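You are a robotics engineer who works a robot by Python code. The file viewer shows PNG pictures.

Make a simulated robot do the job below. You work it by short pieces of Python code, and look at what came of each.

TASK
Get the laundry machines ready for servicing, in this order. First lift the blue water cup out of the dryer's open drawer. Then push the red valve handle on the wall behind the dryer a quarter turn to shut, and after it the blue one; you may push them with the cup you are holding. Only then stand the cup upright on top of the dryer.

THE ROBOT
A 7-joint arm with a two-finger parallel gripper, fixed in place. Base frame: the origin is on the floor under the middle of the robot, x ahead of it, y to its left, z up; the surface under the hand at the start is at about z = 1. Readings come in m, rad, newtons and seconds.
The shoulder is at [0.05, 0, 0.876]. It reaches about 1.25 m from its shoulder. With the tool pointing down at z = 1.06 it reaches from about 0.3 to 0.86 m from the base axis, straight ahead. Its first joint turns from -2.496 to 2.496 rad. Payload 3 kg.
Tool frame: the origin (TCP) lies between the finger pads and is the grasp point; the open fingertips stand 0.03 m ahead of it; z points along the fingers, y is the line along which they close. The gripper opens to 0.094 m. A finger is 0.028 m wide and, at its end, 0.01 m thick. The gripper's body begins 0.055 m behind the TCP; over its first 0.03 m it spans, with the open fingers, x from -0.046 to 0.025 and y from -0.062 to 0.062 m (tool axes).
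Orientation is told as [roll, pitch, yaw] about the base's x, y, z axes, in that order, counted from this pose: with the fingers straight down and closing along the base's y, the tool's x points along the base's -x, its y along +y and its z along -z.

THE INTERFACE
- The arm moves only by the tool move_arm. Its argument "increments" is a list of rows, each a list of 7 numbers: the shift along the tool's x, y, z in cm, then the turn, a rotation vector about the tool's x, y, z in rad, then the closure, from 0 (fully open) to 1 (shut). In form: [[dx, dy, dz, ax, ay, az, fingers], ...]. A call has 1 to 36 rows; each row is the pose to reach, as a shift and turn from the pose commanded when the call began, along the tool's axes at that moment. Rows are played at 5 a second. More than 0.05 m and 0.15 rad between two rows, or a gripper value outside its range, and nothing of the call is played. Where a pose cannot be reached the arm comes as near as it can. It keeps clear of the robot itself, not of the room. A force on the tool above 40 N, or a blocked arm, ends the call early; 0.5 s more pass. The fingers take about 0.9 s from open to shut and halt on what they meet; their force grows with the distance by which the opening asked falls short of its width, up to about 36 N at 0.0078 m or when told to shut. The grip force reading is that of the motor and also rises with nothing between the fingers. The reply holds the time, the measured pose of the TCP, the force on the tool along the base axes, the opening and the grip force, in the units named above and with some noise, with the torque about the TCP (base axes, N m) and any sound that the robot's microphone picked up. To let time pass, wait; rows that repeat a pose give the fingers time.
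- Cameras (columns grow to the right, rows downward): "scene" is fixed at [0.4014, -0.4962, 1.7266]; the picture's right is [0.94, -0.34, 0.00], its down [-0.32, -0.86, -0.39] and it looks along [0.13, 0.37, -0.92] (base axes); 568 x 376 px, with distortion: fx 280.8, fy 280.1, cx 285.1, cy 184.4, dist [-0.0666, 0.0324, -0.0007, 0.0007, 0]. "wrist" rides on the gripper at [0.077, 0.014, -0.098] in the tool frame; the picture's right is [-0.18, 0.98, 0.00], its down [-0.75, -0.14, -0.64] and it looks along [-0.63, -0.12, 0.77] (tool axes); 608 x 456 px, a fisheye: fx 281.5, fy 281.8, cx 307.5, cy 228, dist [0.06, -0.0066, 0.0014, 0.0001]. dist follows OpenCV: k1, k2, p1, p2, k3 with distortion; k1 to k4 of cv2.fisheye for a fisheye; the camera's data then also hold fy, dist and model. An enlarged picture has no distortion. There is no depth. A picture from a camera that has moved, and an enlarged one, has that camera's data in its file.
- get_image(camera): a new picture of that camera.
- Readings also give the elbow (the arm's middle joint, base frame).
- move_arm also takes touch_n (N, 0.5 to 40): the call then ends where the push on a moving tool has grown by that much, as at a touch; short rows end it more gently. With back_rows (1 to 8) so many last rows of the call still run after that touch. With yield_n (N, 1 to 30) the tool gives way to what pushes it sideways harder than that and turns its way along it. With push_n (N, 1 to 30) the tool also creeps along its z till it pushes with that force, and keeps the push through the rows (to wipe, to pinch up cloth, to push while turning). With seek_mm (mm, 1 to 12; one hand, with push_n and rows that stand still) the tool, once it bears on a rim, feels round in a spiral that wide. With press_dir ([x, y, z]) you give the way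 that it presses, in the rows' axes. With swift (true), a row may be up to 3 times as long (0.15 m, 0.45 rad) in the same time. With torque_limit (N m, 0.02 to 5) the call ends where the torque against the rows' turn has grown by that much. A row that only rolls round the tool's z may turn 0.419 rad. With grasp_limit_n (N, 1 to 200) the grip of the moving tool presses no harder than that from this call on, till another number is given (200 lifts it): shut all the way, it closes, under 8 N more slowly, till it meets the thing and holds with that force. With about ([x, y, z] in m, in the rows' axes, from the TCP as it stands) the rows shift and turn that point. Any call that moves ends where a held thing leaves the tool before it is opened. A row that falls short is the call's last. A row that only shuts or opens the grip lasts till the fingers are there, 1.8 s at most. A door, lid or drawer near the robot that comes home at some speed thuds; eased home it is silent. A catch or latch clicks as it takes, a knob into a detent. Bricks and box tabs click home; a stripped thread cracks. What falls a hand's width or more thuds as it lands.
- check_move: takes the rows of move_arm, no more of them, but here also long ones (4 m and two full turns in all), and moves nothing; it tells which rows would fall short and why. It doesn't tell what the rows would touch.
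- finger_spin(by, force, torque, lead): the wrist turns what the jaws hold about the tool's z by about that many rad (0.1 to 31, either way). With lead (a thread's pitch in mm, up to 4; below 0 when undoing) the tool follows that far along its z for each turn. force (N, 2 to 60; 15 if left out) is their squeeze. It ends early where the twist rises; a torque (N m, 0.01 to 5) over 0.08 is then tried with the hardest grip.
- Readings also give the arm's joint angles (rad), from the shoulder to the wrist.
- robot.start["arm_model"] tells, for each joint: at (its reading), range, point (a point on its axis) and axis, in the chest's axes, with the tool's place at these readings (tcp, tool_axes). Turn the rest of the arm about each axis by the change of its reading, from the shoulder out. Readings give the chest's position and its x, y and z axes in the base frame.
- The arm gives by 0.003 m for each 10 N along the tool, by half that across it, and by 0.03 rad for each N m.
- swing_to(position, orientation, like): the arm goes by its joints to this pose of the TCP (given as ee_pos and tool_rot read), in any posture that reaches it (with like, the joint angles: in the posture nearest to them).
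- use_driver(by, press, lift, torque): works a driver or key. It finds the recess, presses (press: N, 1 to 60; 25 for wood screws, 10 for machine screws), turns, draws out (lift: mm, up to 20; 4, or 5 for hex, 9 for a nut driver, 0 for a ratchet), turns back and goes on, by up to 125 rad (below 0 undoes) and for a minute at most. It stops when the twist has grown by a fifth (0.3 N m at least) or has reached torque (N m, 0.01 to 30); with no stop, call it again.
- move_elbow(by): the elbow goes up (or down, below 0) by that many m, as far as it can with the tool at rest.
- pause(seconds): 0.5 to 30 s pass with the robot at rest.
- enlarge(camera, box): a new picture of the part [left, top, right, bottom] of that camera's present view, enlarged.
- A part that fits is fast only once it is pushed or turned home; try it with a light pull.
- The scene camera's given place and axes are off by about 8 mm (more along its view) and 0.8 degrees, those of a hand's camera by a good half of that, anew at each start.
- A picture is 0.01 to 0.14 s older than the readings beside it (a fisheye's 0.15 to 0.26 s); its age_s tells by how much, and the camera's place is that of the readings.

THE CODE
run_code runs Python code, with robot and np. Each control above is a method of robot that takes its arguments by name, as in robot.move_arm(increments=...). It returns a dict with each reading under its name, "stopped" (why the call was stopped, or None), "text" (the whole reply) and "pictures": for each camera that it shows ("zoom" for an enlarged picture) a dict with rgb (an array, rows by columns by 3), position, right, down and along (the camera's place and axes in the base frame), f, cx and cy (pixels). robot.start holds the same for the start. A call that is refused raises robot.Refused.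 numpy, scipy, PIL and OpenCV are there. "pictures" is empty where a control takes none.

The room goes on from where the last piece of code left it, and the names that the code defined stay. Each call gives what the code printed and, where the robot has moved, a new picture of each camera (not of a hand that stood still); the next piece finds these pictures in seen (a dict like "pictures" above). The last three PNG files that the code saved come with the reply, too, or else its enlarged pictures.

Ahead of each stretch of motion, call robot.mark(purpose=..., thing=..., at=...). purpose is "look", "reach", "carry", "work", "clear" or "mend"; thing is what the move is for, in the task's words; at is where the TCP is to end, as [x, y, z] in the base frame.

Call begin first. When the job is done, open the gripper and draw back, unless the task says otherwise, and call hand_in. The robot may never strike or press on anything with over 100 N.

Request:
begin()

```text
The code runs in /workdir/runs/start0.
t: 0.0
ee_pos: [0.5596, -0.0572, 1.2528]
tool_rot: [-0.001, 0.001, 0.002]
wrist_force: [0.0, 0.0, 0.2]
torque: [0.01, -0.02, -0.02]
width: 0.0941
grip_force: 0.0
joint angles: [0.112, 0.072, 0.0, 0.302, -0.002, 0.572, -0.112]
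elbow: [0.2932, -0.0249, 1.5237]
chest position: [0.001, -0.0013, 0.9628]
chest axes: [[1.0, -0.0004, -0.0004], [0.0004, 1.0, -0.0001], [0.0004, 0.0001, 1.0]]
at 0 s; pictures: scene, wrist
```

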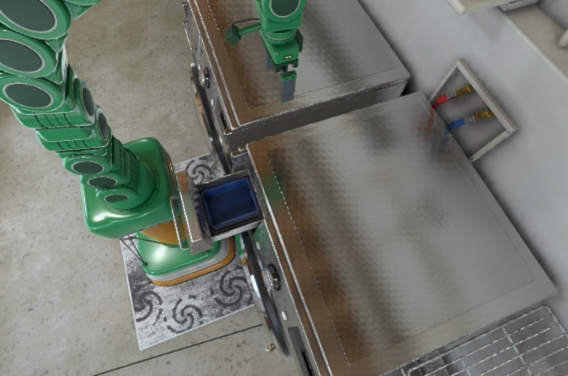

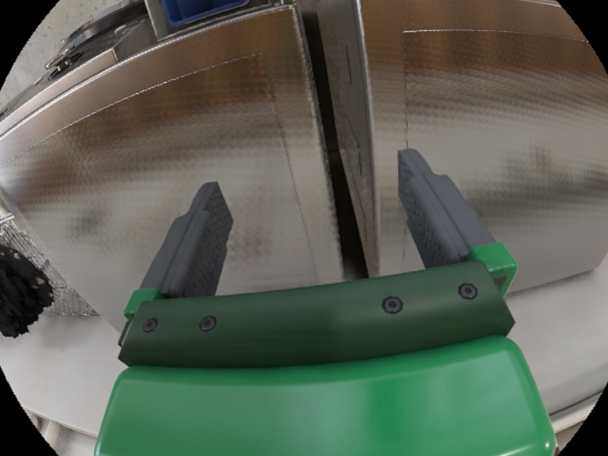

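```python
import numpy as np, cv2
from PIL import Image
print(robot.start.keys())
print(robot.start['arm_model'])
for k,p in robot.start['pictures'].items():
    print(k,{a:b for a,b in p.items() if a!='rgb'})
r=robot.enlarge(camera='scene',box=[160,140,300,280]); zc=r['pictures']['zoom']
print({a:b for a,b in zc.items() if a!='rgb'}, zc['rgb'].shape)
r=robot.enlarge(camera='scene',box=[410,50,530,170]); zv=r['pictures']['zoom']
print({a:b for a,b in zv.items() if a!='rgb'}, zv['rgb'].shape)
```

```text
dict_keys(['stopped', 'text', 't', 'ee_pos', 'tool_rot', 'wrist_force', 'torque', 'width', 'grip_force', 'joint angles', 'elbow', 'chest position', 'chest axes', 'pictures', 'arm_model'])
{'at': [0.11222, 0.07208, 0.0007, 0.30229, -0.00122, 0.57212, -0.11222], 'range': [[-2.46091, 2.46091], [-0.41888, 0.64577], [-0.62832, 0.62832], [-0.29671, 0.64577], [-2.86234, 2.86234], [-0.68068, 0.68068], [-3.00197, 3.00197]], 'point': [[0.0496, 0.0, -0.0877], [0.067, -0.002, 0.1599], [0.1019, -0.006, 0.3198], [0.2923, -0.0278, 0.562], [0.3727, -0.0369, 0.5739], [0.5587, -0.058, 0.4813], [0.5587, -0.058, 0.4213]], 'axis': [[0.0004, 0.0001, -1.0], [0.3357, 2.9812, 0.0003], [1.9413, -0.2186, -0.4283], [0.4487, 3.9748, 0.0052], [0.9831, -0.1112, 0.1452], [0.3371, 2.981, 0.0002], [0.0001, 0.0001, -1.0]], 'slides': [False, False, False, False, False, False, False], 'tcp': [0.5587, -0.0579, 0.2863], 'tool_axes': [[-1.0, 0.0004, -0.0001], [0.0004, 1.0, 0.0001], [0.0001, 0.0001, -1.0]]}
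scene {'position': array([ 0.4014, -0.4962,  1.7266]), 'right': array([ 0.9392, -0.3435,  0.    ]), 'down': array([-0.316 , -0.8639, -0.3923]), 'along': array([ 0.1348,  0.3685, -0.9198]), 'f': 280.8, 'cx': 285.1, 'cy': 184.4, 'fy': 280.1, 'dist': array([-0.0666,  0.0324, -0.0007,  0.0007,  0.    ]), 'model': 'radial', 'age_s': 0.035}
wrist {'position': array([ 0.4828, -0.0427,  1.351 ]), 'right': array([ 1.851e-01,  9.828e-01, -8.000e-04]), 'down': array([ 0.7545, -0.1416,  0.6408]), 'along': array([ 0.6297, -0.1192, -0.7677]), 'f': 281.5, 'cx': 307.5, 'cy': 228.0, 'fy': 281.8, 'dist': array([ 0.06  , -0.0066,  0.0014,  0.0001]), 'model': 'fisheye', 'age_s': 0.258}
{'position': array([ 0.4014, -0.4962,  1.7266]), 'right': array([ 0.9392, -0.3435,  0.    ]), 'down': array([-0.316 , -0.8639, -0.3923]), 'along': array([ 0.1348,  0.3685, -0.9198]), 'f': 739.9, 'cx': 432.3, 'cy': 118.8, 'age_s': 0.035} (377, 568, 3)
{'position': array([ 0.4014, -0.4962,  1.7266]), 'right': array([ 0.9392, -0.3435,  0.    ]), 'down': array([-0.316 , -0.8639, -0.3923]), 'along': array([ 0.1348,  0.3685, -0.9198]), 'f': 849.9, 'cx': -289.9, 'cy': 420.6, 'age_s': 0.035} (377, 568, 3)
at 0 s; pictures: 002_zoom.png, 003_zoom.png
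```

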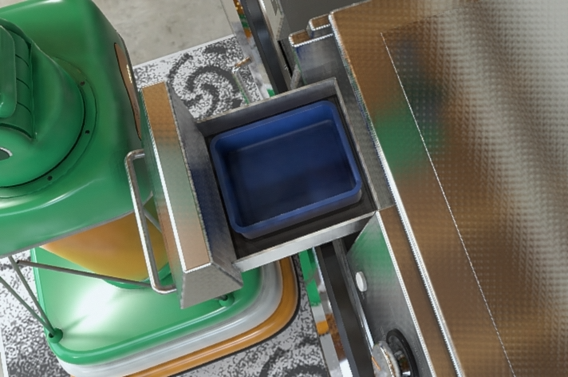

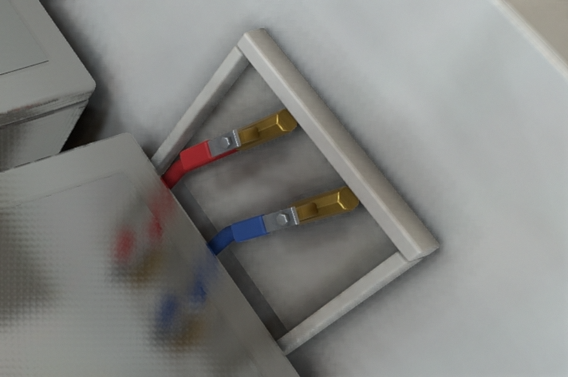

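```python
from scipy.spatial.transform import Rotation as Rot
def ray(p,u,v):
    f=p['f']; fy=p.get('fy',f); m=p.get('model')
    K=np.array([[f,0,p['cx']],[0,fy,p['cy']],[0,0,1]],float)
    pt=np.array([[[u,v]]],float)
    if m=='fisheye': n=cv2.fisheye.undistortPoints(pt,K,np.array(p['dist'],float))[0,0]
    elif m=='radial': n=cv2.undistortPoints(pt,K,np.array(p['dist'],float))[0,0]
    else: n=np.array([(u-p['cx'])/f,(v-p['cy'])/fy])
    d=n[0]*np.array(p['right'])+n[1]*np.array(p['down'])+np.array(p['along'])
    return np.array(p['position'],float),d/np.linalg.norm(d)
def onz(p,u,v,z):
    o,d=ray(p,u,v); return o+d*(z-o[2])/d[2]
def onx(p,u,v,x):
    o,d=ray(p,u,v); return o+d*(x-o[0])/d[0]
def proj(p,P):
    P=np.atleast_2d(np.array(P,float))-np.array(p['position'])
    C=np.stack([P@np.array(p['right']),P@np.array(p['down']),P@np.array(p['along'])],1)
    f=p['f']; fy=p.get('fy',f); m=p.get('model')
    K=np.array([[f,0,p['cx']],[0,fy,p['cy']],[0,0,1]],float)
    if m=='fisheye': return cv2.fisheye.projectPoints(C[None],np.zeros(3),np.zeros(3),K,np.array(p['dist'],float))[0][0]
    if m=='radial': return cv2.projectPoints(C,np.zeros(3),np.zeros(3),K,np.array(p['dist'],float))[0][:,0]
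    return np.stack([f*C[:,0]/C[:,2]+p['cx'],fy*C[:,1]/C[:,2]+p['cy']],1)
def tri(*obs):
    A=np.zeros((3,3));b=np.zeros(3);L=[]
    for p,u,v in obs:
        o,d=ray(p,u,v);M=np.eye(3)-np.outer(d,d);A+=M;b+=M@o;L.append((o,M))
    X=np.linalg.solve(A,b)
    return X,[round(float(np.linalg.norm(M@(X-o))),4) for o,M in L]
def show(p,name,s=2,box=None):
    im=Image.fromarray(p['rgb'].astype(np.uint8))
    if box: im=im.crop(box)
    im.resize((im.width*s,im.height*s),Image.LANCZOS).save(name)
S0=robot.start['pictures']['scene'];W0=robot.start['pictures']['wrist']
zv2=robot.enlarge(camera='scene',box=[420,70,514,140])['pictures']['zoom']
zc2=robot.enlarge(camera='scene',box=[180,165,274,245])['pictures']['zoom']
zw=robot.enlarge(camera='wrist',box=[130,0,330,100])['pictures']['zoom']
show(zv2,'a.png');show(zc2,'b.png');show(zw,'c.png')
for z in (zv2,zc2,zw): print({a:b for a,b in z.items() if a!='rgb'}, z['rgb'].shape)
```

```text
{'position': array([ 0.4014, -0.4962,  1.7266]), 'right': array([ 0.9392, -0.3435,  0.    ]), 'down': array([-0.316 , -0.8639, -0.3923]), 'along': array([ 0.1348,  0.3685, -0.9198]), 'f': 1444.7, 'cx': -675.8, 'cy': 608.6, 'age_s': 0.035} (377, 568, 3)
{'position': array([ 0.4014, -0.4962,  1.7266]), 'right': array([ 0.9392, -0.3435,  0.    ]), 'down': array([-0.316 , -0.8639, -0.3923]), 'along': array([ 0.1348,  0.3685, -0.9198]), 'f': 1302.8, 'cx': 556.6, 'cy': 90.8, 'age_s': 0.035} (377, 568, 3)
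{'position': array([ 0.4828, -0.0427,  1.351 ]), 'right': array([ 1.851e-01,  9.828e-01, -8.000e-04]), 'down': array([ 0.7545, -0.1416,  0.6408]), 'along': array([ 0.6297, -0.1192, -0.7677]), 'f': 605.3, 'cx': 548.3, 'cy': 801.7, 'age_s': 0.258} (608, 608, 3)
at 0 s; pictures: a.png, b.png, c.png
```

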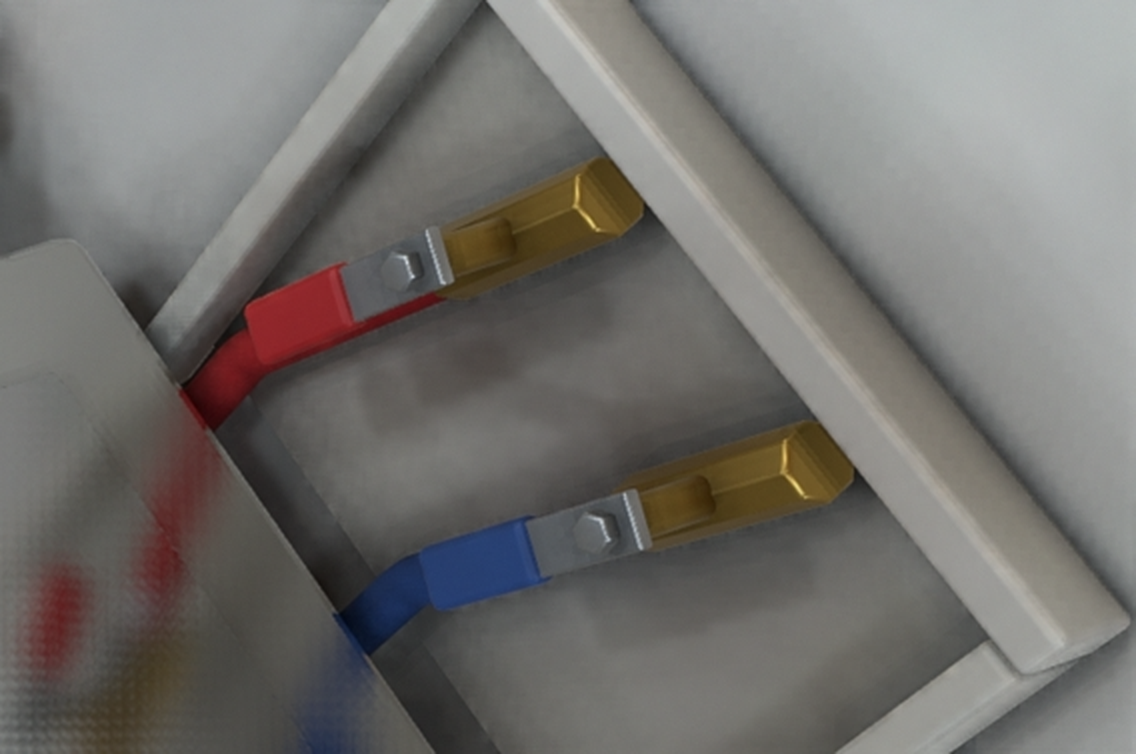

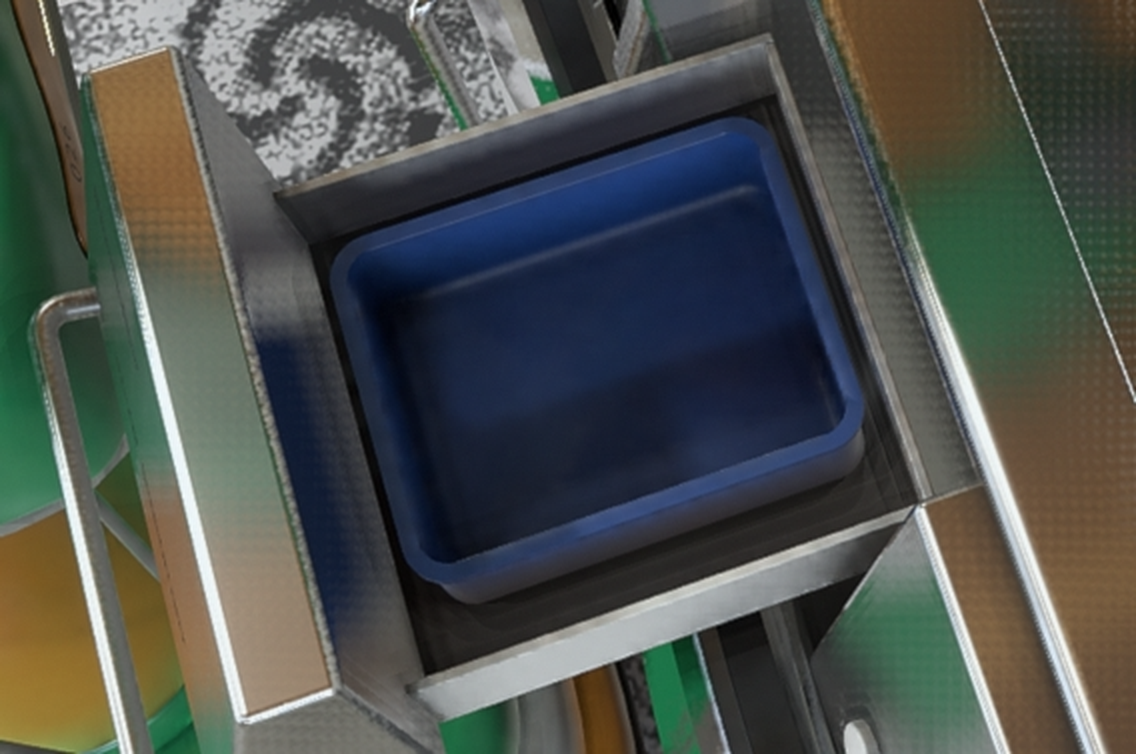

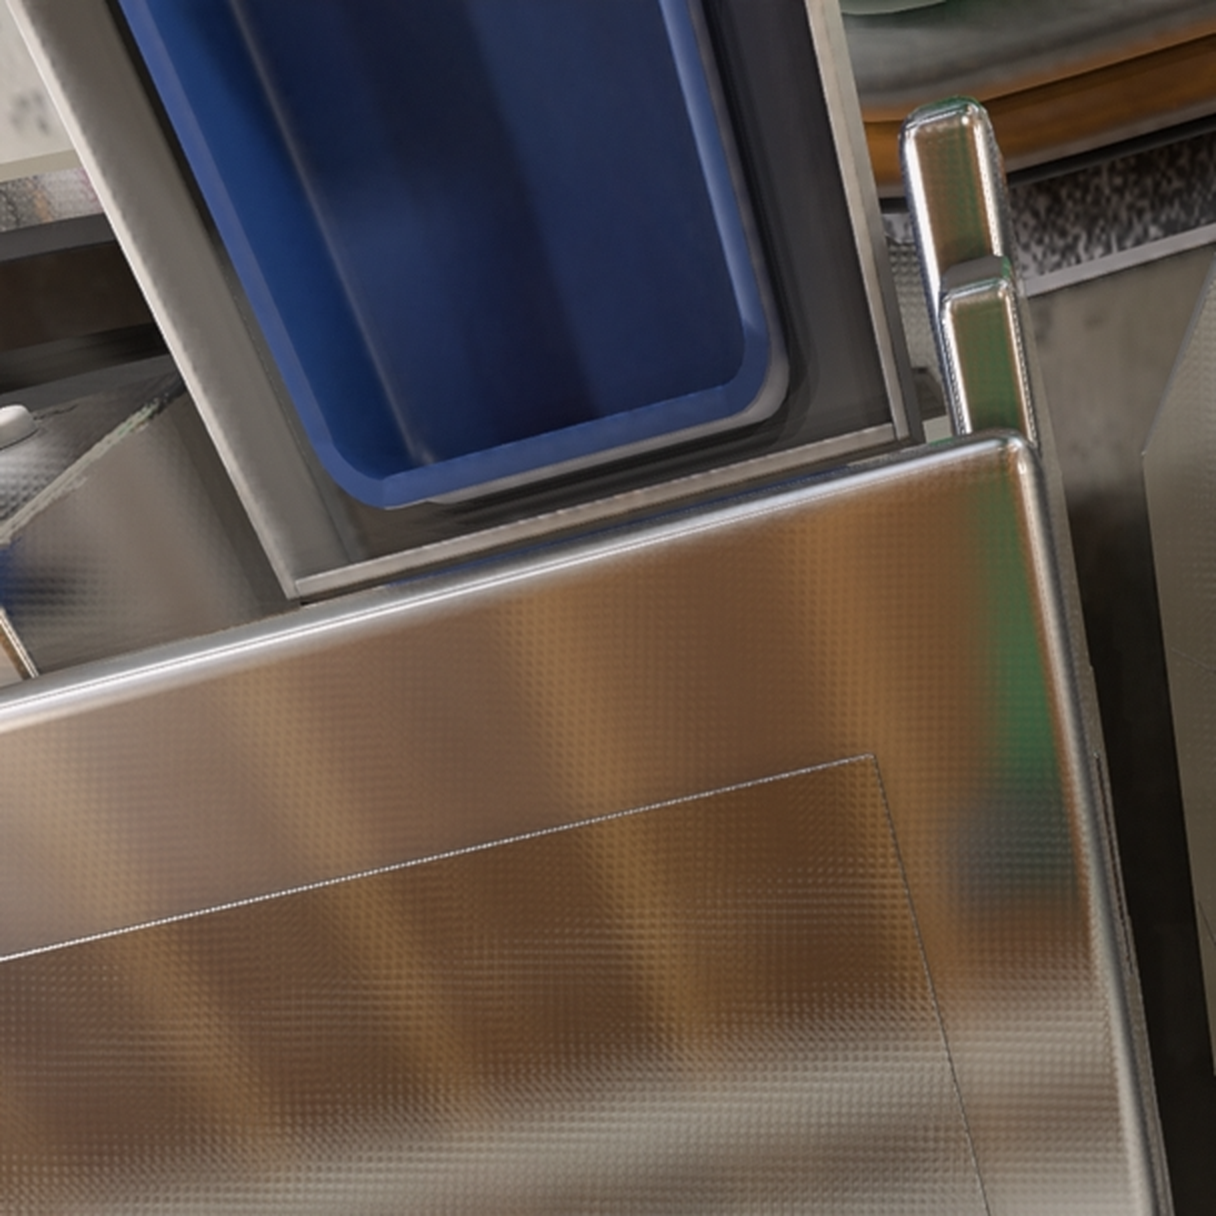

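```python
np.set_printoptions(precision=4,suppress=True)
print('drawer BL',tri((zc2,385,19),(zw,452,218)))
print('drawer BR',tri((zc2,460,254),(zw,146,298)))
print('dryer FL',tri((zc,331,14),(zw,510,221)))
print('lid FL',tri((zc,381,32),(zw,437,377.5)))
print('cup BL',tri((zc2,380,62),(zw,378,200)))
print('cup BR',tri((zc2,428,217),(zw,178,248)))
zw2=robot.enlarge(camera='wrist',box=[60,0,300,60])['pictures']['zoom']
zs2=robot.enlarge(camera='scene',box=[380,0,568,190])['pictures']['zoom']
show(S0,'a.png',3);show(W0,'b.png',2);show(zs2,'c.png',2)
```

```text
drawer BL (array([ 0.4351, -0.0843,  0.9209]), [0.0083, 0.0083])
drawer BR (array([ 0.4326, -0.2593,  0.918 ]), [0.01, 0.01])
dryer FL (array([ 0.4502, -0.0525,  1.0111]), [0.0067, 0.0067])
lid FL (array([ 0.4945, -0.0968,  1.019 ]), [0.0066, 0.0066])
cup BL (array([ 0.4224, -0.1178,  0.9281]), [0.0086, 0.0086])
cup BR (array([ 0.4193, -0.2295,  0.9202]), [0.0083, 0.0083])
at 0 s; pictures: a.png, b.png, c.png
```

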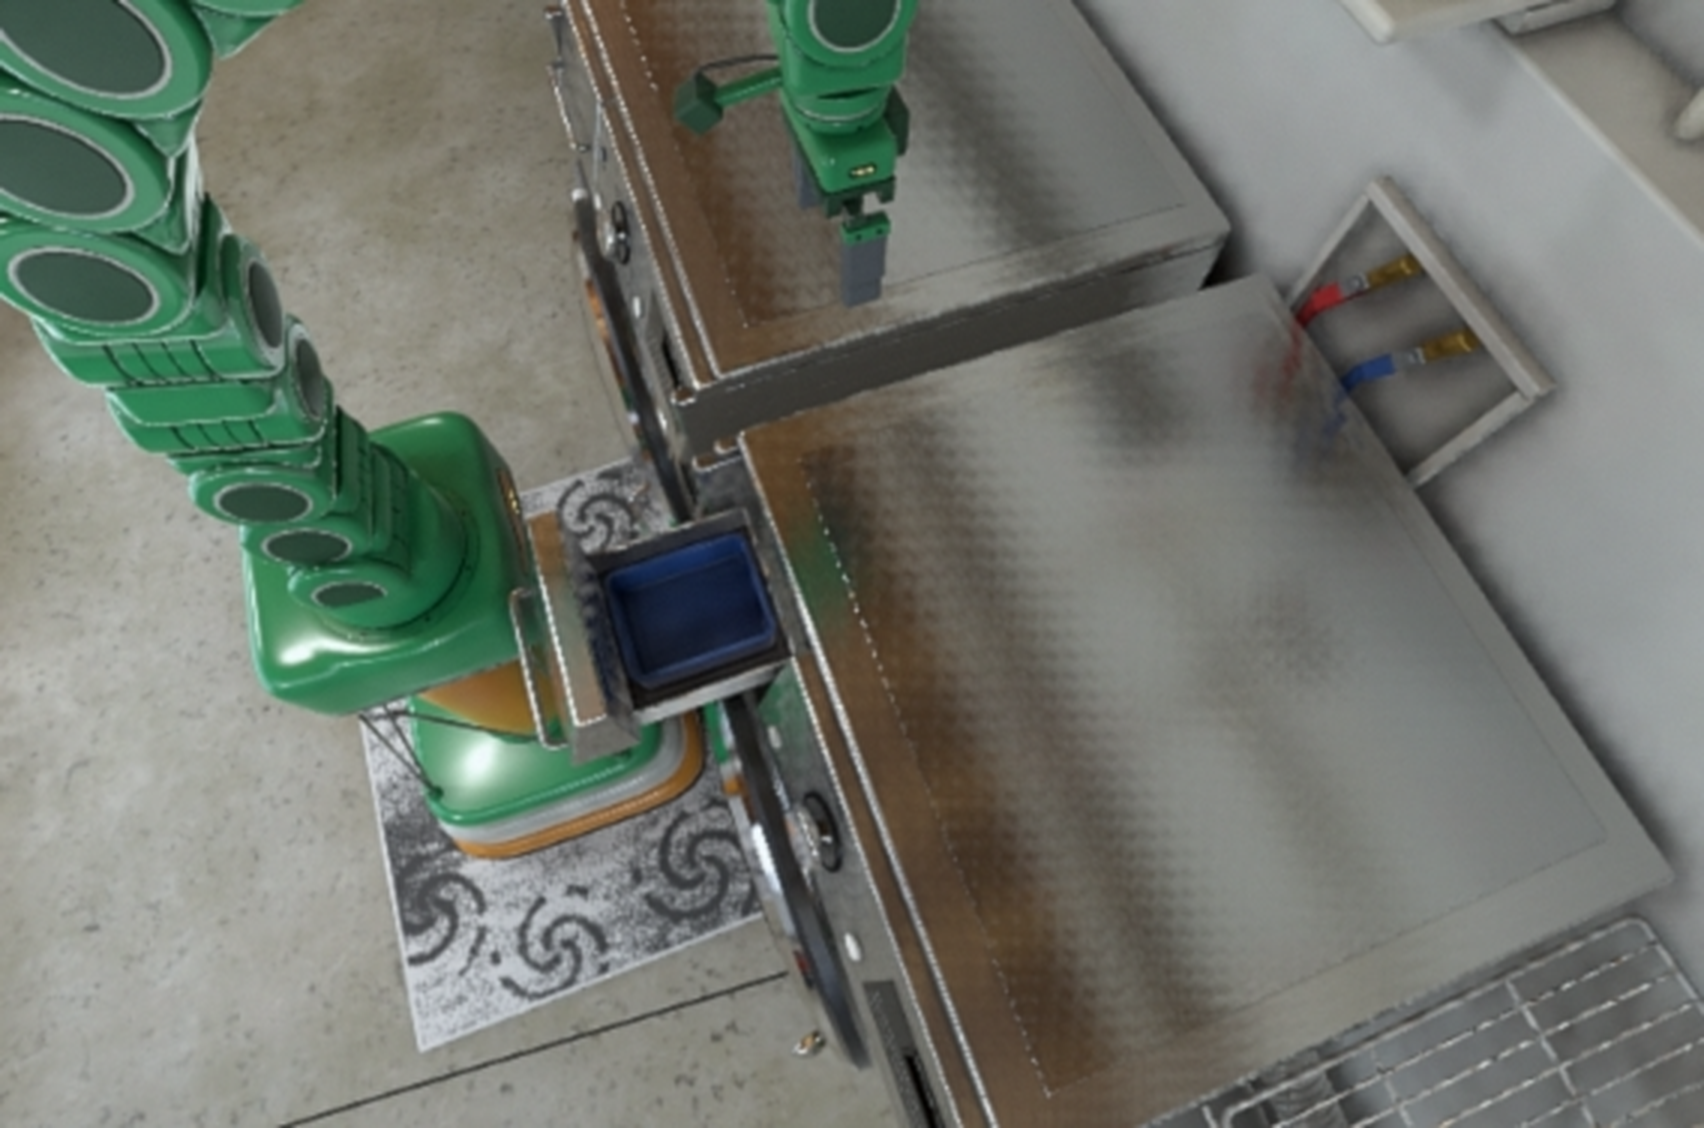

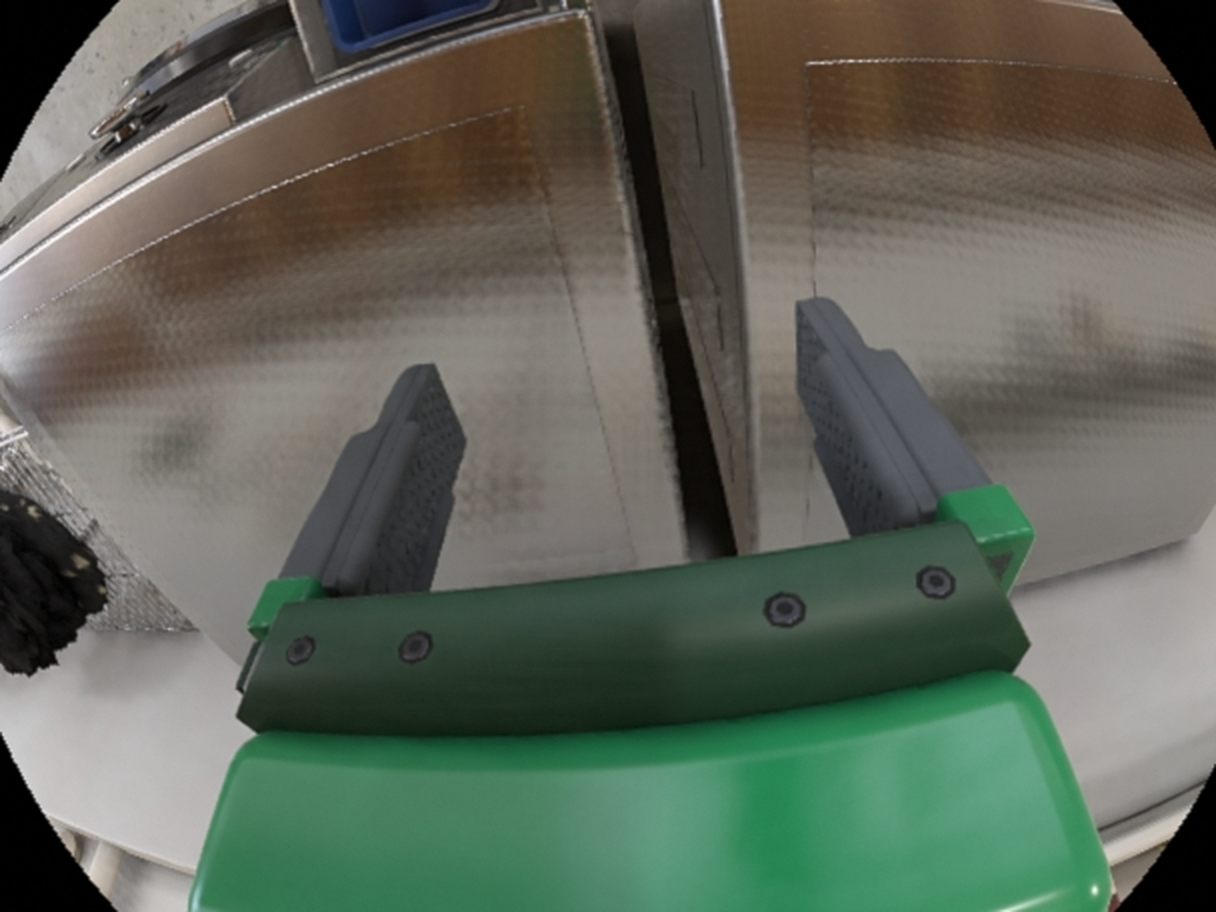

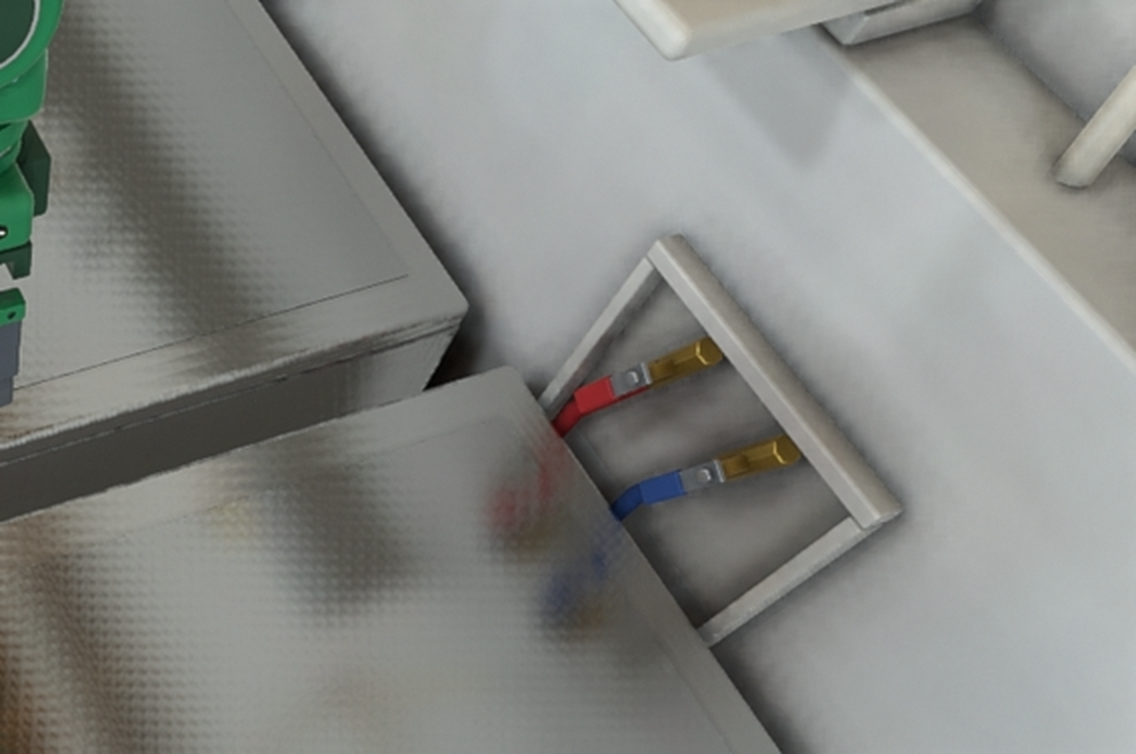

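```python
for z in (0.99,1.0,1.01):
    print(z,'dryer FL',onz(zc,331,14,z),'BL',onz(zs2,256,183,z),'BR',onz(S0,1672/3,878/3,z),'FR-ish',onz(S0,998/3,1125/3,z))
for z in (0.92,):
    for n,(u,v) in dict(FL=(325,252),BL=(765,108),BR=(872,440),FR=(418,598)).items(): print('cup',n,onz(zc2,u/2,v/2,z))
    for n,(u,v) in dict(FL=(275,195),BL=(770,38),BR=(920,508),FR=(410,688)).items(): print('drawer',n,onz(zc2,u/2,v/2,z))
for z in (0.98,1.0):
    for n,(u,v) in dict(a=(80,75),b=(172,47),c=(335,690),d=(243,722)).items(): print('front',z,n,onz(zc2,u/2,v/2,z))
for x in (1.10,1.15,1.2,1.25):
    print('x',x)
    for n,(u,v) in dict(rbolt=(400,267),rtip=(252,335),bbolt=(594,531),btip=(430,583),rbody=(615,195),bbody=(825,460)).items(): print('  ',n,onx(zv2,u/2,v/2,x))
    for n,(u,v) in dict(TL=(680,235),TR=(902,512),BR=(708,645),BL=(545,412)).items(): print('  frame',n,onx(zs2,u/2,v/2,x))
zr=robot.enlarge(camera='scene',box=[428,78,480,112])['pictures']['zoom']
zb=robot.enlarge(camera='scene',box=[443,102,497,136])['pictures']['zoom']
zh=robot.enlarge(camera='scene',box=[215,10,330,110])['pictures']['zoom']
show(zr,'a.png');show(zb,'b.png');show(zh,'c.png')
for z in (zr,zb,zh): print({a:b for a,b in z.items() if a in('f','cx','cy')}, z['rgb'].shape)
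```

```text
0.99 dryer FL [ 0.4448 -0.0377  0.99  ] BL [ 1.0626 -0.0363  0.99  ] BR [ 1.0504 -0.7161  0.99  ] FR-ish [ 0.4488 -0.6784  0.99  ]
1.0 dryer FL [ 0.4443 -0.044   1.    ] BL [ 1.0537 -0.0426  1.    ] BR [ 1.0416 -0.7131  1.    ] FR-ish [ 0.4482 -0.6759  1.    ]
1.01 dryer FL [ 0.4437 -0.0502  1.01  ] BL [ 1.0447 -0.0488  1.01  ] BR [ 1.0328 -0.7101  1.01  ] FR-ish [ 0.4475 -0.6735  1.01  ]
cup FL [ 0.2646 -0.1069  0.92  ]
cup BL [ 0.4176 -0.1067  0.92  ]
cup BR [ 0.4153 -0.2315  0.92  ]
cup FR [ 0.2649 -0.2318  0.92  ]
drawer FL [ 0.2536 -0.081   0.92  ]
drawer BL [ 0.427  -0.0819  0.92  ]
drawer BR [ 0.4227 -0.2583  0.92  ]
drawer FR [ 0.2556 -0.2587  0.92  ]
front 0.98 a [ 0.2158 -0.0501  0.98  ]
front 0.98 b [ 0.2453 -0.0503  0.98  ]
front 0.98 c [ 0.246  -0.2695  0.98  ]
front 0.98 d [ 0.2191 -0.2695  0.98  ]
front 1.0 a [ 0.2208 -0.062   1.    ]
front 1.0 b [ 0.2494 -0.0623  1.    ]
front 1.0 c [ 0.2502 -0.2756  1.    ]
front 1.0 d [ 0.224  -0.2755  1.    ]
x 1.1
   rbolt [ 1.1    -0.112   1.0429]
   rtip [ 1.1    -0.0862  0.9839]
   bbolt [ 1.1    -0.2122  1.041 ]
   btip [ 1.1    -0.1873  0.983 ]
   rbody [ 1.1    -0.1489  1.1107]
   bbody [ 1.1    -0.2424  1.1096]
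  frame TL [ 1.1    -0.0709  1.1476]
  frame TR [ 1.1    -0.3229  1.1422]
  frame BR [ 1.1    -0.3168  0.9463]
  frame BL [ 1.1    -0.0667  0.9486]
x 1.15
   rbolt [ 1.15   -0.0845  0.994 ]
   rtip [ 1.15   -0.0569  0.9308]
   bbolt [ 1.15   -0.1919  0.9919]
   btip [ 1.15   -0.1652  0.9298]
   rbody [ 1.15   -0.1241  1.0666]
   bbody [ 1.15   -0.2242  1.0655]
  frame TL [ 1.15   -0.0405  1.1062]
  frame TR [ 1.15   -0.3105  1.1004]
  frame BR [ 1.15   -0.304   0.8904]
  frame BL [ 1.15   -0.0359  0.893 ]
x 1.2
   rbolt [ 1.2    -0.057   0.9451]
   rtip [ 1.2    -0.0275  0.8776]
   bbolt [ 1.2    -0.1716  0.9428]
   btip [ 1.2    -0.1431  0.8766]
   rbody [ 1.2    -0.0992  1.0225]
   bbody [ 1.2    -0.206   1.0213]
  frame TL [ 1.2    -0.01    1.0648]
  frame TR [ 1.2    -0.2981  1.0585]
  frame BR [ 1.2    -0.2912  0.8346]
  frame BL [ 1.2    -0.0052  0.8373]
x 1.25
   rbolt [ 1.25   -0.0296  0.8962]
   rtip [1.25   0.0018 0.8244]
   bbolt [ 1.25   -0.1513  0.8937]
   btip [ 1.25   -0.121   0.8234]
   rbody [ 1.25   -0.0744  0.9784]
   bbody [ 1.25   -0.1879  0.9772]
  frame TL [1.25   0.0204 1.0233]
  frame TR [ 1.25   -0.2856  1.0167]
  frame BR [ 1.25   -0.2783  0.7787]
  frame BL [1.25   0.0256 0.7816]
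{'f': 2897.9, 'cx': -1501.1, 'cy': 1134.7} (377, 568, 3)
{'f': 2782.2, 'cx': -1593.2, 'cy': 853.7} (377, 568, 3)
{'f': 1016.2, 'cx': 331.1, 'cy': 647.4} (377, 568, 3)
at 0 s; pictures: a.png, b.png, c.png
```

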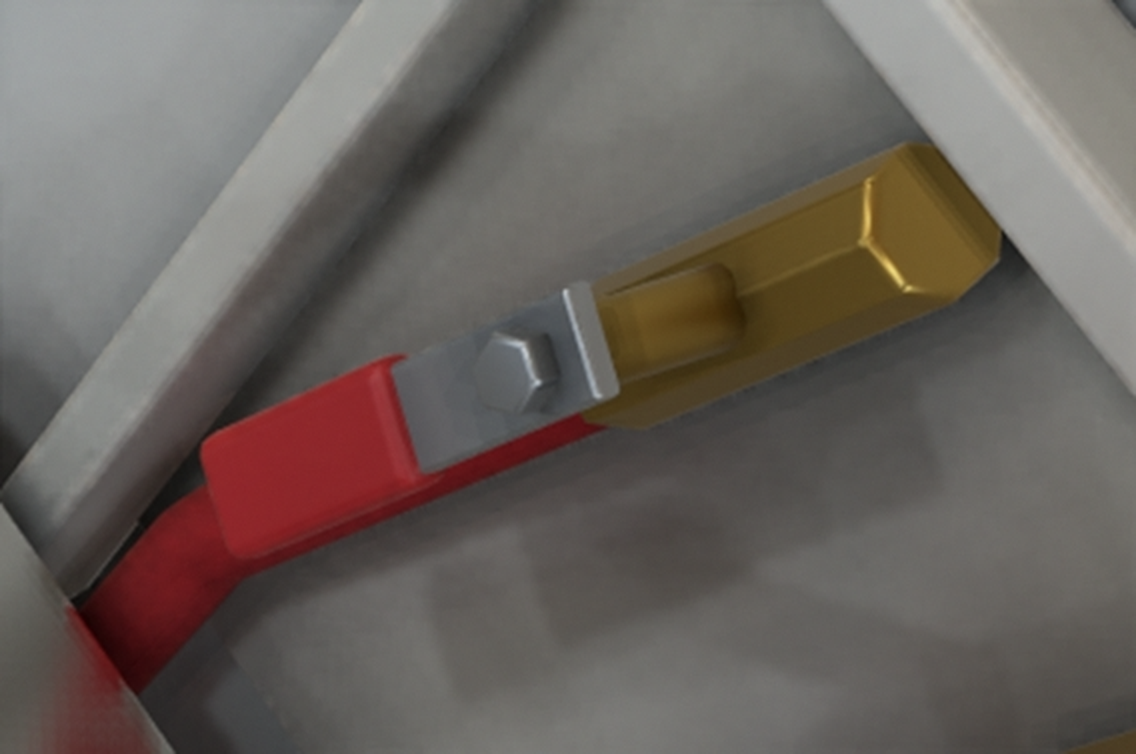

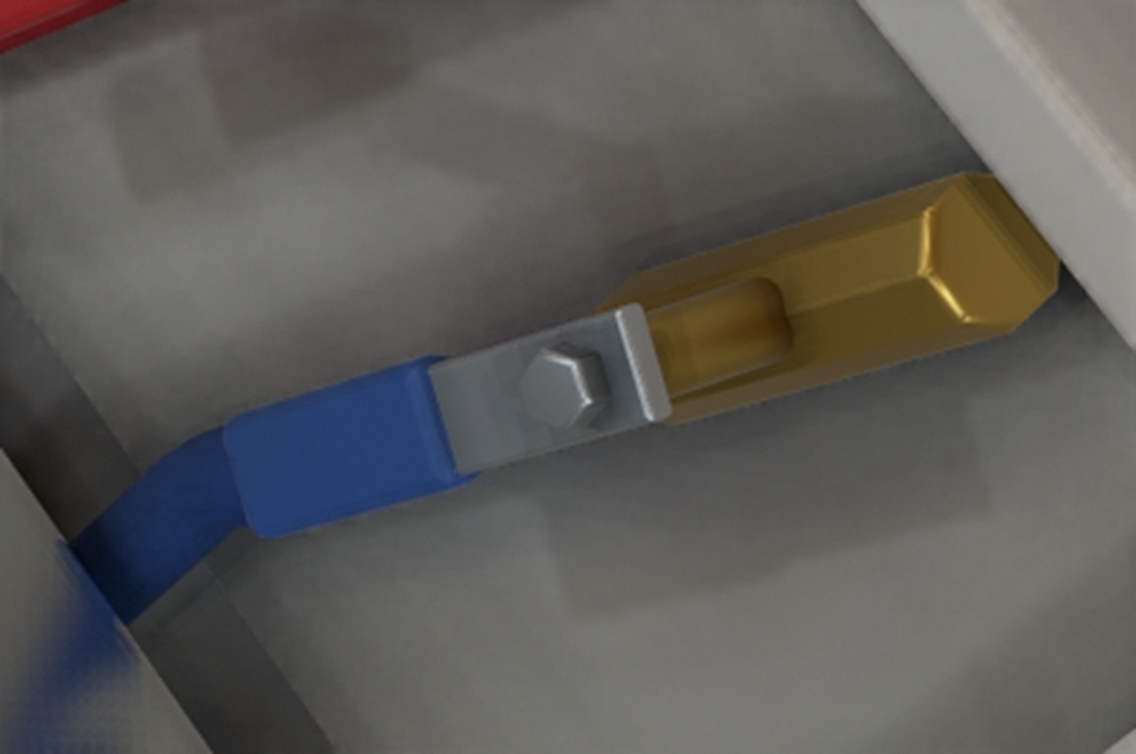

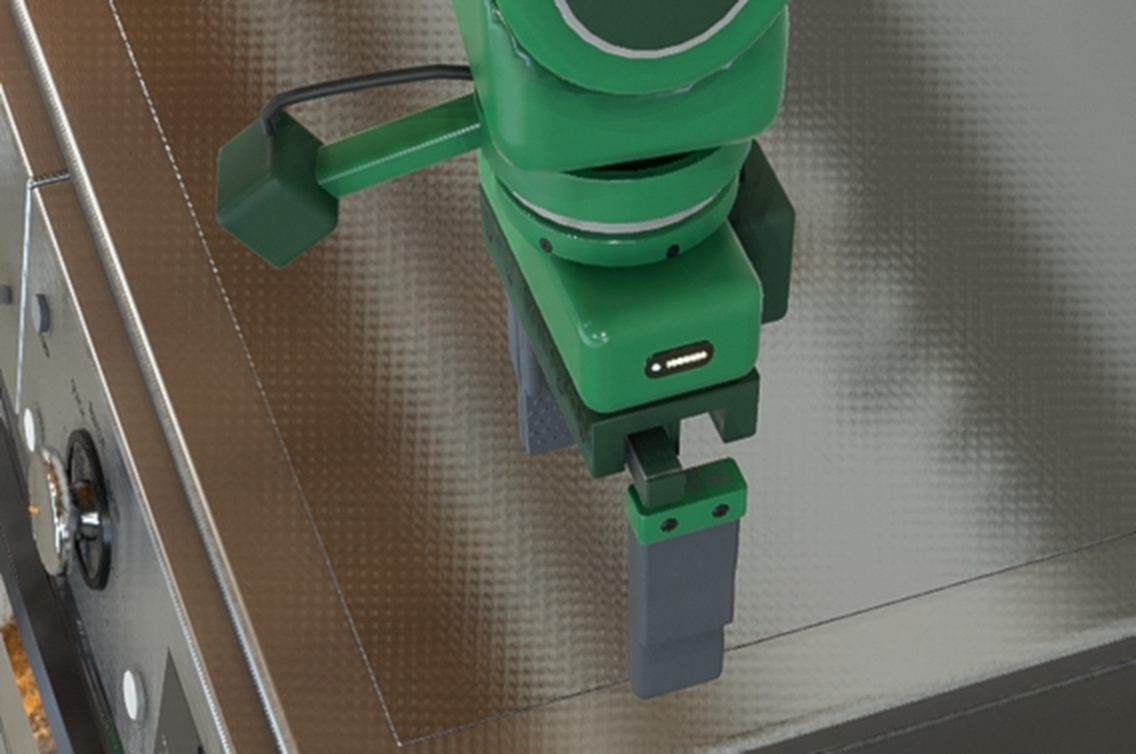

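```python
def mirror(p,h):
    q=dict(p);M=np.array([1,1,-1.])
    q['position']=np.array(p['position'])*M+[0,0,2*h]
    for k in('right','down','along'): q[k]=np.array(p[k])*M
    return q
for h in (1.0,1.01):
    print(h,tri((zs2,594/2,395/2),(mirror(zs2,h),505/2,510/2)),tri((zs2,660/2,488/2),(mirror(zs2,h),563/2,597/2)))
def Rtool(rpy): return Rot.from_euler('xyz',rpy).as_matrix()@np.diag([-1.,1,-1])
R0=Rtool(robot.start['tool_rot']);P0=np.array(robot.start['ee_pos'])
for q in ([0.014,-0.057,0.03],[-0.014,-0.057,0.03],[0.014,0.047,0.03],[0.077,0.014,-0.098]):
    print(q,proj(zh,P0+R0@q)*2)
for q in ([0.014,-0.057,0.03],[0.014,-0.047,0.03],[-0.014,-0.047,0.03],[0.014,0.047,0.03],[0.014,0.057,0.03],[-0.014,0.047,0.03]):
    print(q,proj(W0,P0+R0@q)*2)
zrefl=robot.enlarge(camera='scene',box=[400,70,500,170])['pictures']['zoom']
zwb=robot.enlarge(camera='wrist',box=[0,300,160,456])['pictures']['zoom']
zwb2=robot.enlarge(camera='wrist',box=[480,300,608,456])['pictures']['zoom']
show(zrefl,'a.png');show(zwb,'b.png',1);show(zwb2,'c.png',1)
print(proj(W0,[[1.05,-0.14,1.09],[1.05,-0.23,1.09]]))
```

```text
1.0 (array([ 1.0299, -0.1354,  1.0753]), [0.0, 0.0]) (array([ 1.029 , -0.2276,  1.0753]), [0.0026, 0.0026])
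1.01 (array([ 1.0212, -0.1404,  1.0843]), [0.0, 0.0]) (array([ 1.0204, -0.2313,  1.0842]), [0.0025, 0.0025])
[0.014, -0.057, 0.03] [[676.2635 714.7966]]
[-0.014, -0.057, 0.03] [[761.3111 689.5433]]
[0.014, 0.047, 0.03] [[565.1582 472.8961]]
[0.077, 0.014, -0.098] [[354.4772 248.1449]]
[0.014, -0.057, 0.03] [[400.454  366.0852]]
[0.014, -0.047, 0.03] [[433.0379 359.0061]]
[-0.014, -0.047, 0.03] [[467.4883 439.4976]]
[0.014, 0.047, 0.03] [[789.2588 298.0098]]
[0.014, 0.057, 0.03] [[827.2257 293.2608]]
[-0.014, 0.047, 0.03] [[790.6746 389.8116]]
[[311.963  356.1258]
 [271.6581 358.6484]]
at 0 s; pictures: a.png, b.png, c.png
```

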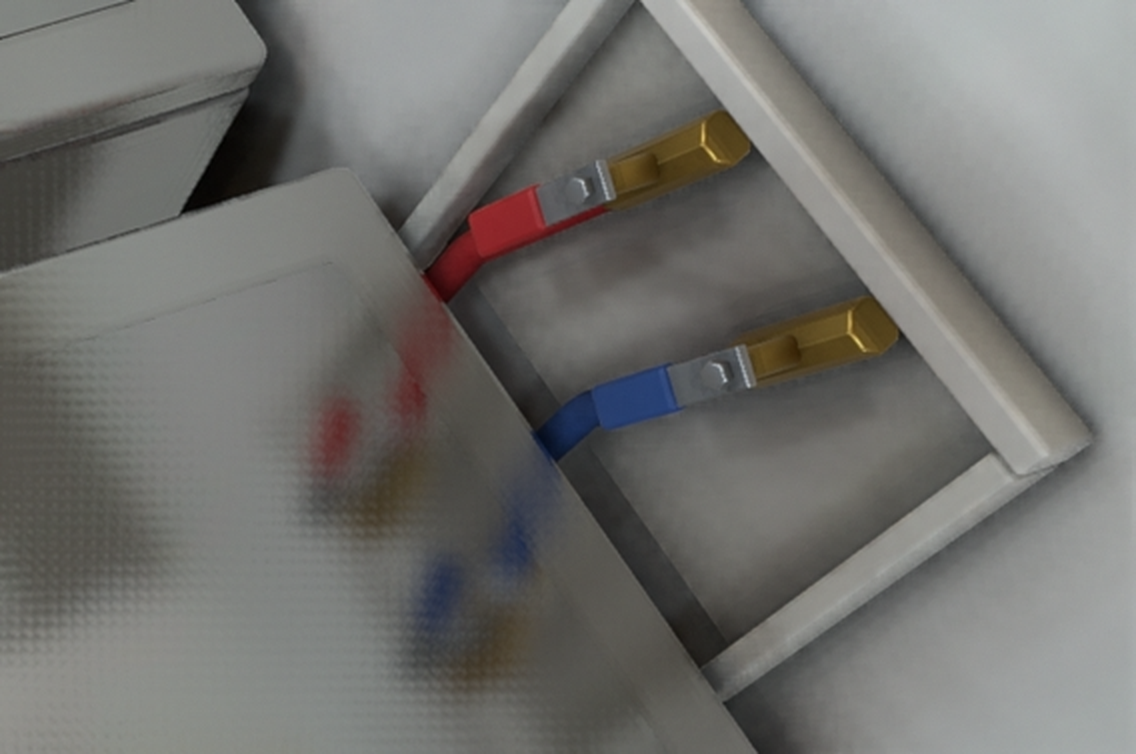

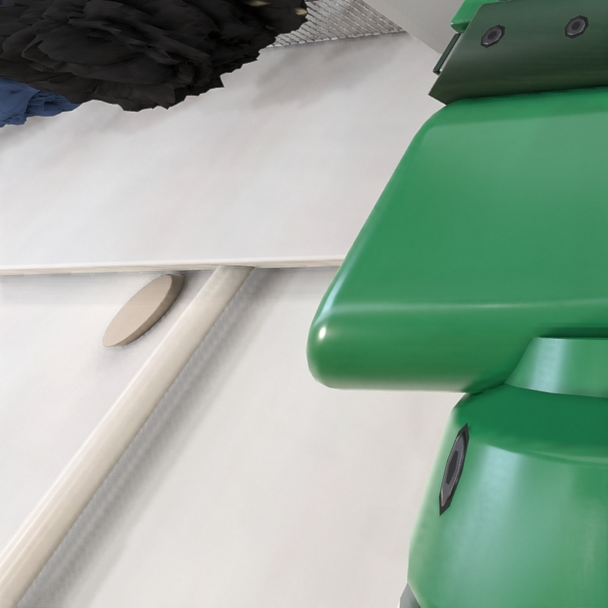

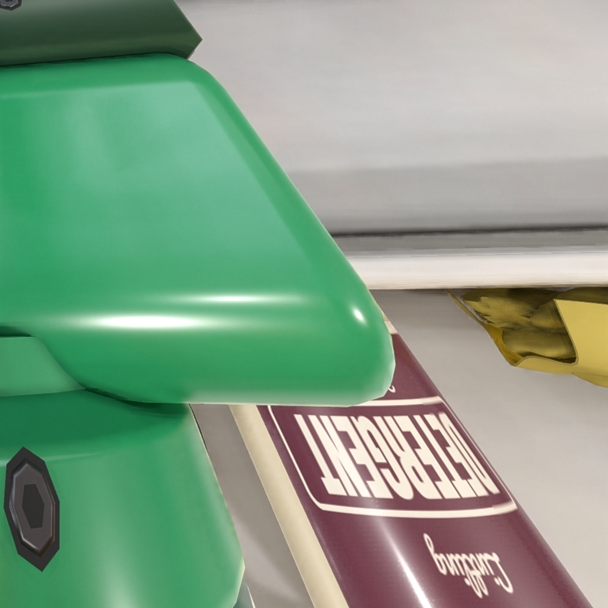

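```python
cmdP=P0.copy(); cmdR=R0.copy()
def row(P,R,g,P_=None,R_=None):
    P_=cmdP if P_ is None else P_; R_=cmdR if R_ is None else R_
    return list(map(float,np.r_[100*R_.T@(np.array(P)-P_),Rot.from_matrix(R_.T@R).as_rotvec(),g]))
def Rp(pitch_fwd,yaw=0,roll=0):
    return Rtool([np.radians(roll),-np.radians(pitch_fwd),np.radians(yaw)])
print(Rp(30)[:,2])
for x in (0.32,0.36,0.40):
  for y in (-0.115,-0.235):
    for pf in (0,15,30):
        r=robot.check_move(increments=[row([x,y,1.08],Rp(pf),0.6),row([x,y,0.91],Rp(pf),0.6)])
        print(x,y,pf,r['text'][:300].replace('\n',' | '))
```

```text
[ 0.5    0.    -0.866]
0.32 -0.115 0 would fall short: row 2 (row 2: joint 4 at its end (1 is at the shoulder); short by 0.102 m and 0.0 rad; no clear posture reaches the last pose from here; it does with the tool turned by [0.0, 0.262, 0.0] rad about the base axes)
0.32 -0.115 15 would fall short: row 1, 2 (row 1: the arm would meet the robot's body; short by 0.004 m and 0.0 rad; no clear posture reaches the last pose from here; it does with the tool turned by [0.0, 0.524, 0.0] rad about the base axes)
0.32 -0.115 30 would fall short: row 1, 2 (row 1: joint 4 at its end (1 is at the shoulder); short by 0.051 m and 0.087 rad; no clear posture reaches the last pose from here)
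0.32 -0.235 0 every row is in reach
0.32 -0.235 15 would fall short: row 2 (row 2: joint 4 at its end (1 is at the shoulder); short by 0.1 m and 0.0 rad; no clear posture reaches the last pose from here; it does with the tool turned by [0.0, 0.262, 0.0] rad about the base axes)
0.32 -0.235 30 would fall short: row 1, 2 (row 1: joint 4 at its end (1 is at the shoulder); short by 0.003 m and 0.0 rad; no clear posture reaches the last pose from here; it does with the tool turned by [0.0, 0.524, 0.0] rad about the base axes)
0.36 -0.115 0 would fall short: row 2 (row 2: joint 4 at its end (1 is at the shoulder); short by 0.05 m and 0.0 rad; no clear posture reaches the last pose from here; it does with the tool turned by [-0.192, 0.192, 0.0] rad about the base axes)
0.36 -0.115 15 would fall short: row 2 (row 2: joint 4 at its end (1 is at the shoulder); short by 0.145 m and 0.0 rad; no clear posture reaches the last pose from here; it does with the tool turned by [0.0, 0.524, 0.0] rad about the base axes)
0.36 -0.115 30 would fall short: row 1, 2 (row 1: joint 4 at its end (1 is at the shoulder); short by 0.032 m and 0.07 rad; no clear posture reaches the last pose from here)
0.36 -0.235 0 every row is in reach
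0.36 -0.235 15 would fall short: row 2 (row 2: joint 4 at its end (1 is at the shoulder); short by 0.058 m and 0.0 rad; no clear posture reaches the last pose from here; it does with the tool turned by [0.0, 0.262, 0.0] rad about the base axes)
0.36 -0.235 30 would fall short: row 2 (row 2: joint 4 at its end (1 is at the shoulder); short by 0.147 m and 0.0 rad; no clear posture reaches the last pose from here; it does with the tool turned by [0.0, 0.524, 0.0] rad about the base axes)
0.4 -0.115 0 every row is in reach
0.4 -0.115 15 would fall short: row 2 (row 2: joint 4 at its end (1 is at the shoulder); short by 0.104 m and 0.0 rad; no clear posture reaches the last pose from here; it does with the tool turned by [0.0, 0.262, 0.0] rad about the base axes)
0.4 -0.115 30 would fall short: row 1, 2 (row 1: joint 4 at its end (1 is at the shoulder); short by 0.015 m and 0.035 rad; no clear posture reaches the last pose from here; it does with the tool turned by [0.0, 0.524, 0.0] rad about the base axes)
0.4 -0.235 0 every row is in reach
0.4 -0.235 15 every row is in reach
0.4 -0.235 30 would fall short: row 2 (row 2: joint 4 at its end (1 is at the shoulder); short by 0.115 m and 0.0 rad; no clear posture reaches the last pose from here; it does with the tool turned by [0.0, 0.262, 0.0] rad about the base axes)
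at 0 s; pictures: scene, wrist
```

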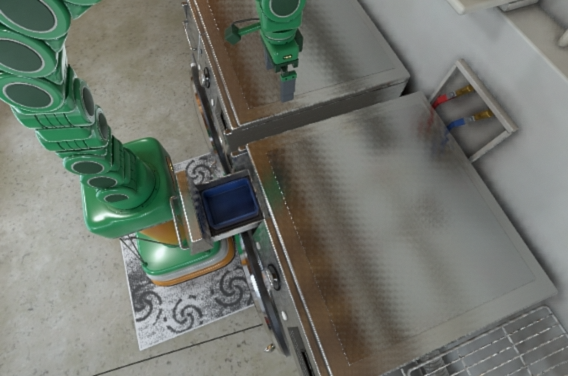

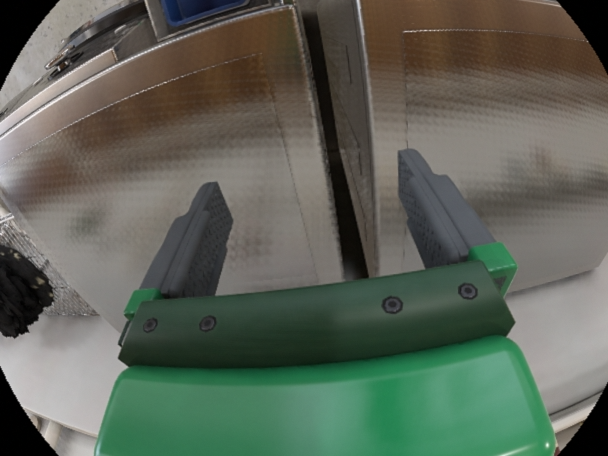

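```python
def ok(*poses):
    r=robot.check_move(increments=[row(P,R,0.6) for P,R in poses]); return 'every row is in reach' in r['text'], r['text'][:200]
def bis(f,a,b,n=6):
    if not f(a): return None
    for i in range(n):
        m=(a+b)/2
        if f(m): a=m
        else: b=m
    return a
for x in (0.32,0.34,0.36,0.38,0.40):
    print('grasp x',x,'max pitch',bis(lambda pf: ok(([x,-0.24,1.08],Rp(pf)),([x,-0.24,0.92],Rp(pf)))[0],0,40,5))
for pf in (0,10,20,30,40,50):
    for y in (-0.2,):
        print('pitch',pf,'y',y,'max x',bis(lambda x: ok(([0.7,y,1.1],Rp(pf)),([x,y,1.08],Rp(pf)))[0],0.78,1.1,6))
```

```text
grasp x 0.32 max pitch 2.5
grasp x 0.34 max pitch 6.25
grasp x 0.36 max pitch 11.25
grasp x 0.38 max pitch 15.0
grasp x 0.4 max pitch 17.5
pitch 0 y -0.2 max x 0.8400000000000001
pitch 10 y -0.2 max x 0.8900000000000001
pitch 20 y -0.2 max x 0.935
pitch 30 y -0.2 max x 0.98
pitch 40 y -0.2 max x 1.02
pitch 50 y -0.2 max x 1.06
at 0 s; pictures: scene, wrist
```

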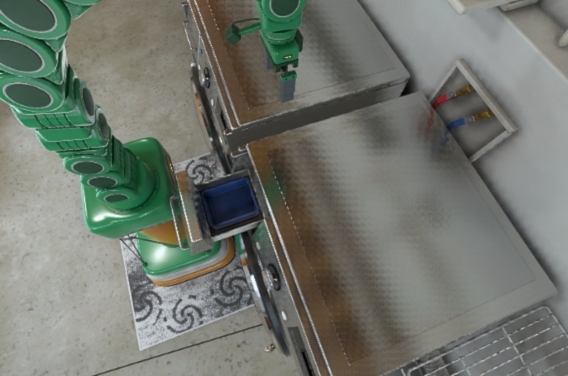

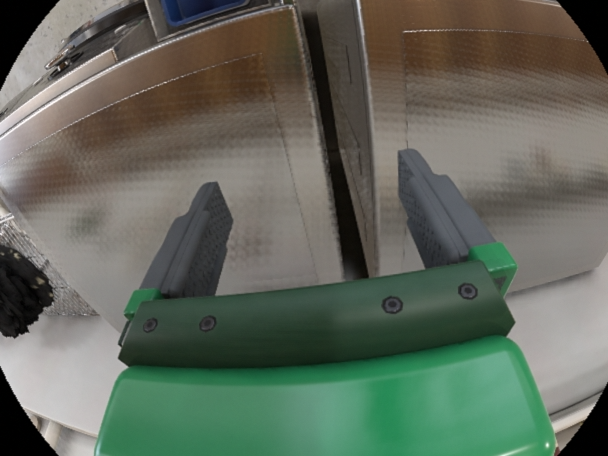

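```python
Z={}
for n,b in dict(FL=[225,125,315,185],BL=[385,70,475,130],BR=[478,250,568,310],FR=[300,316,390,376],wFL=[215,85,305,145],wBL=[350,45,440,105]).items():
    Z[n]=robot.enlarge(camera='scene',box=b)['pictures']['zoom']
def pair(a,b,name):
    im=np.vstack([cv2.resize(Z[k]['rgb'],None,fx=2,fy=2,interpolation=cv2.INTER_CUBIC) for k in (a,b)])
    Image.fromarray(im).save(name)
pair('FL','BL','a.png');pair('BR','FR','b.png');pair('wFL','wBL','c.png')
```

```text
at 0 s; pictures: a.png, b.png, c.png
```

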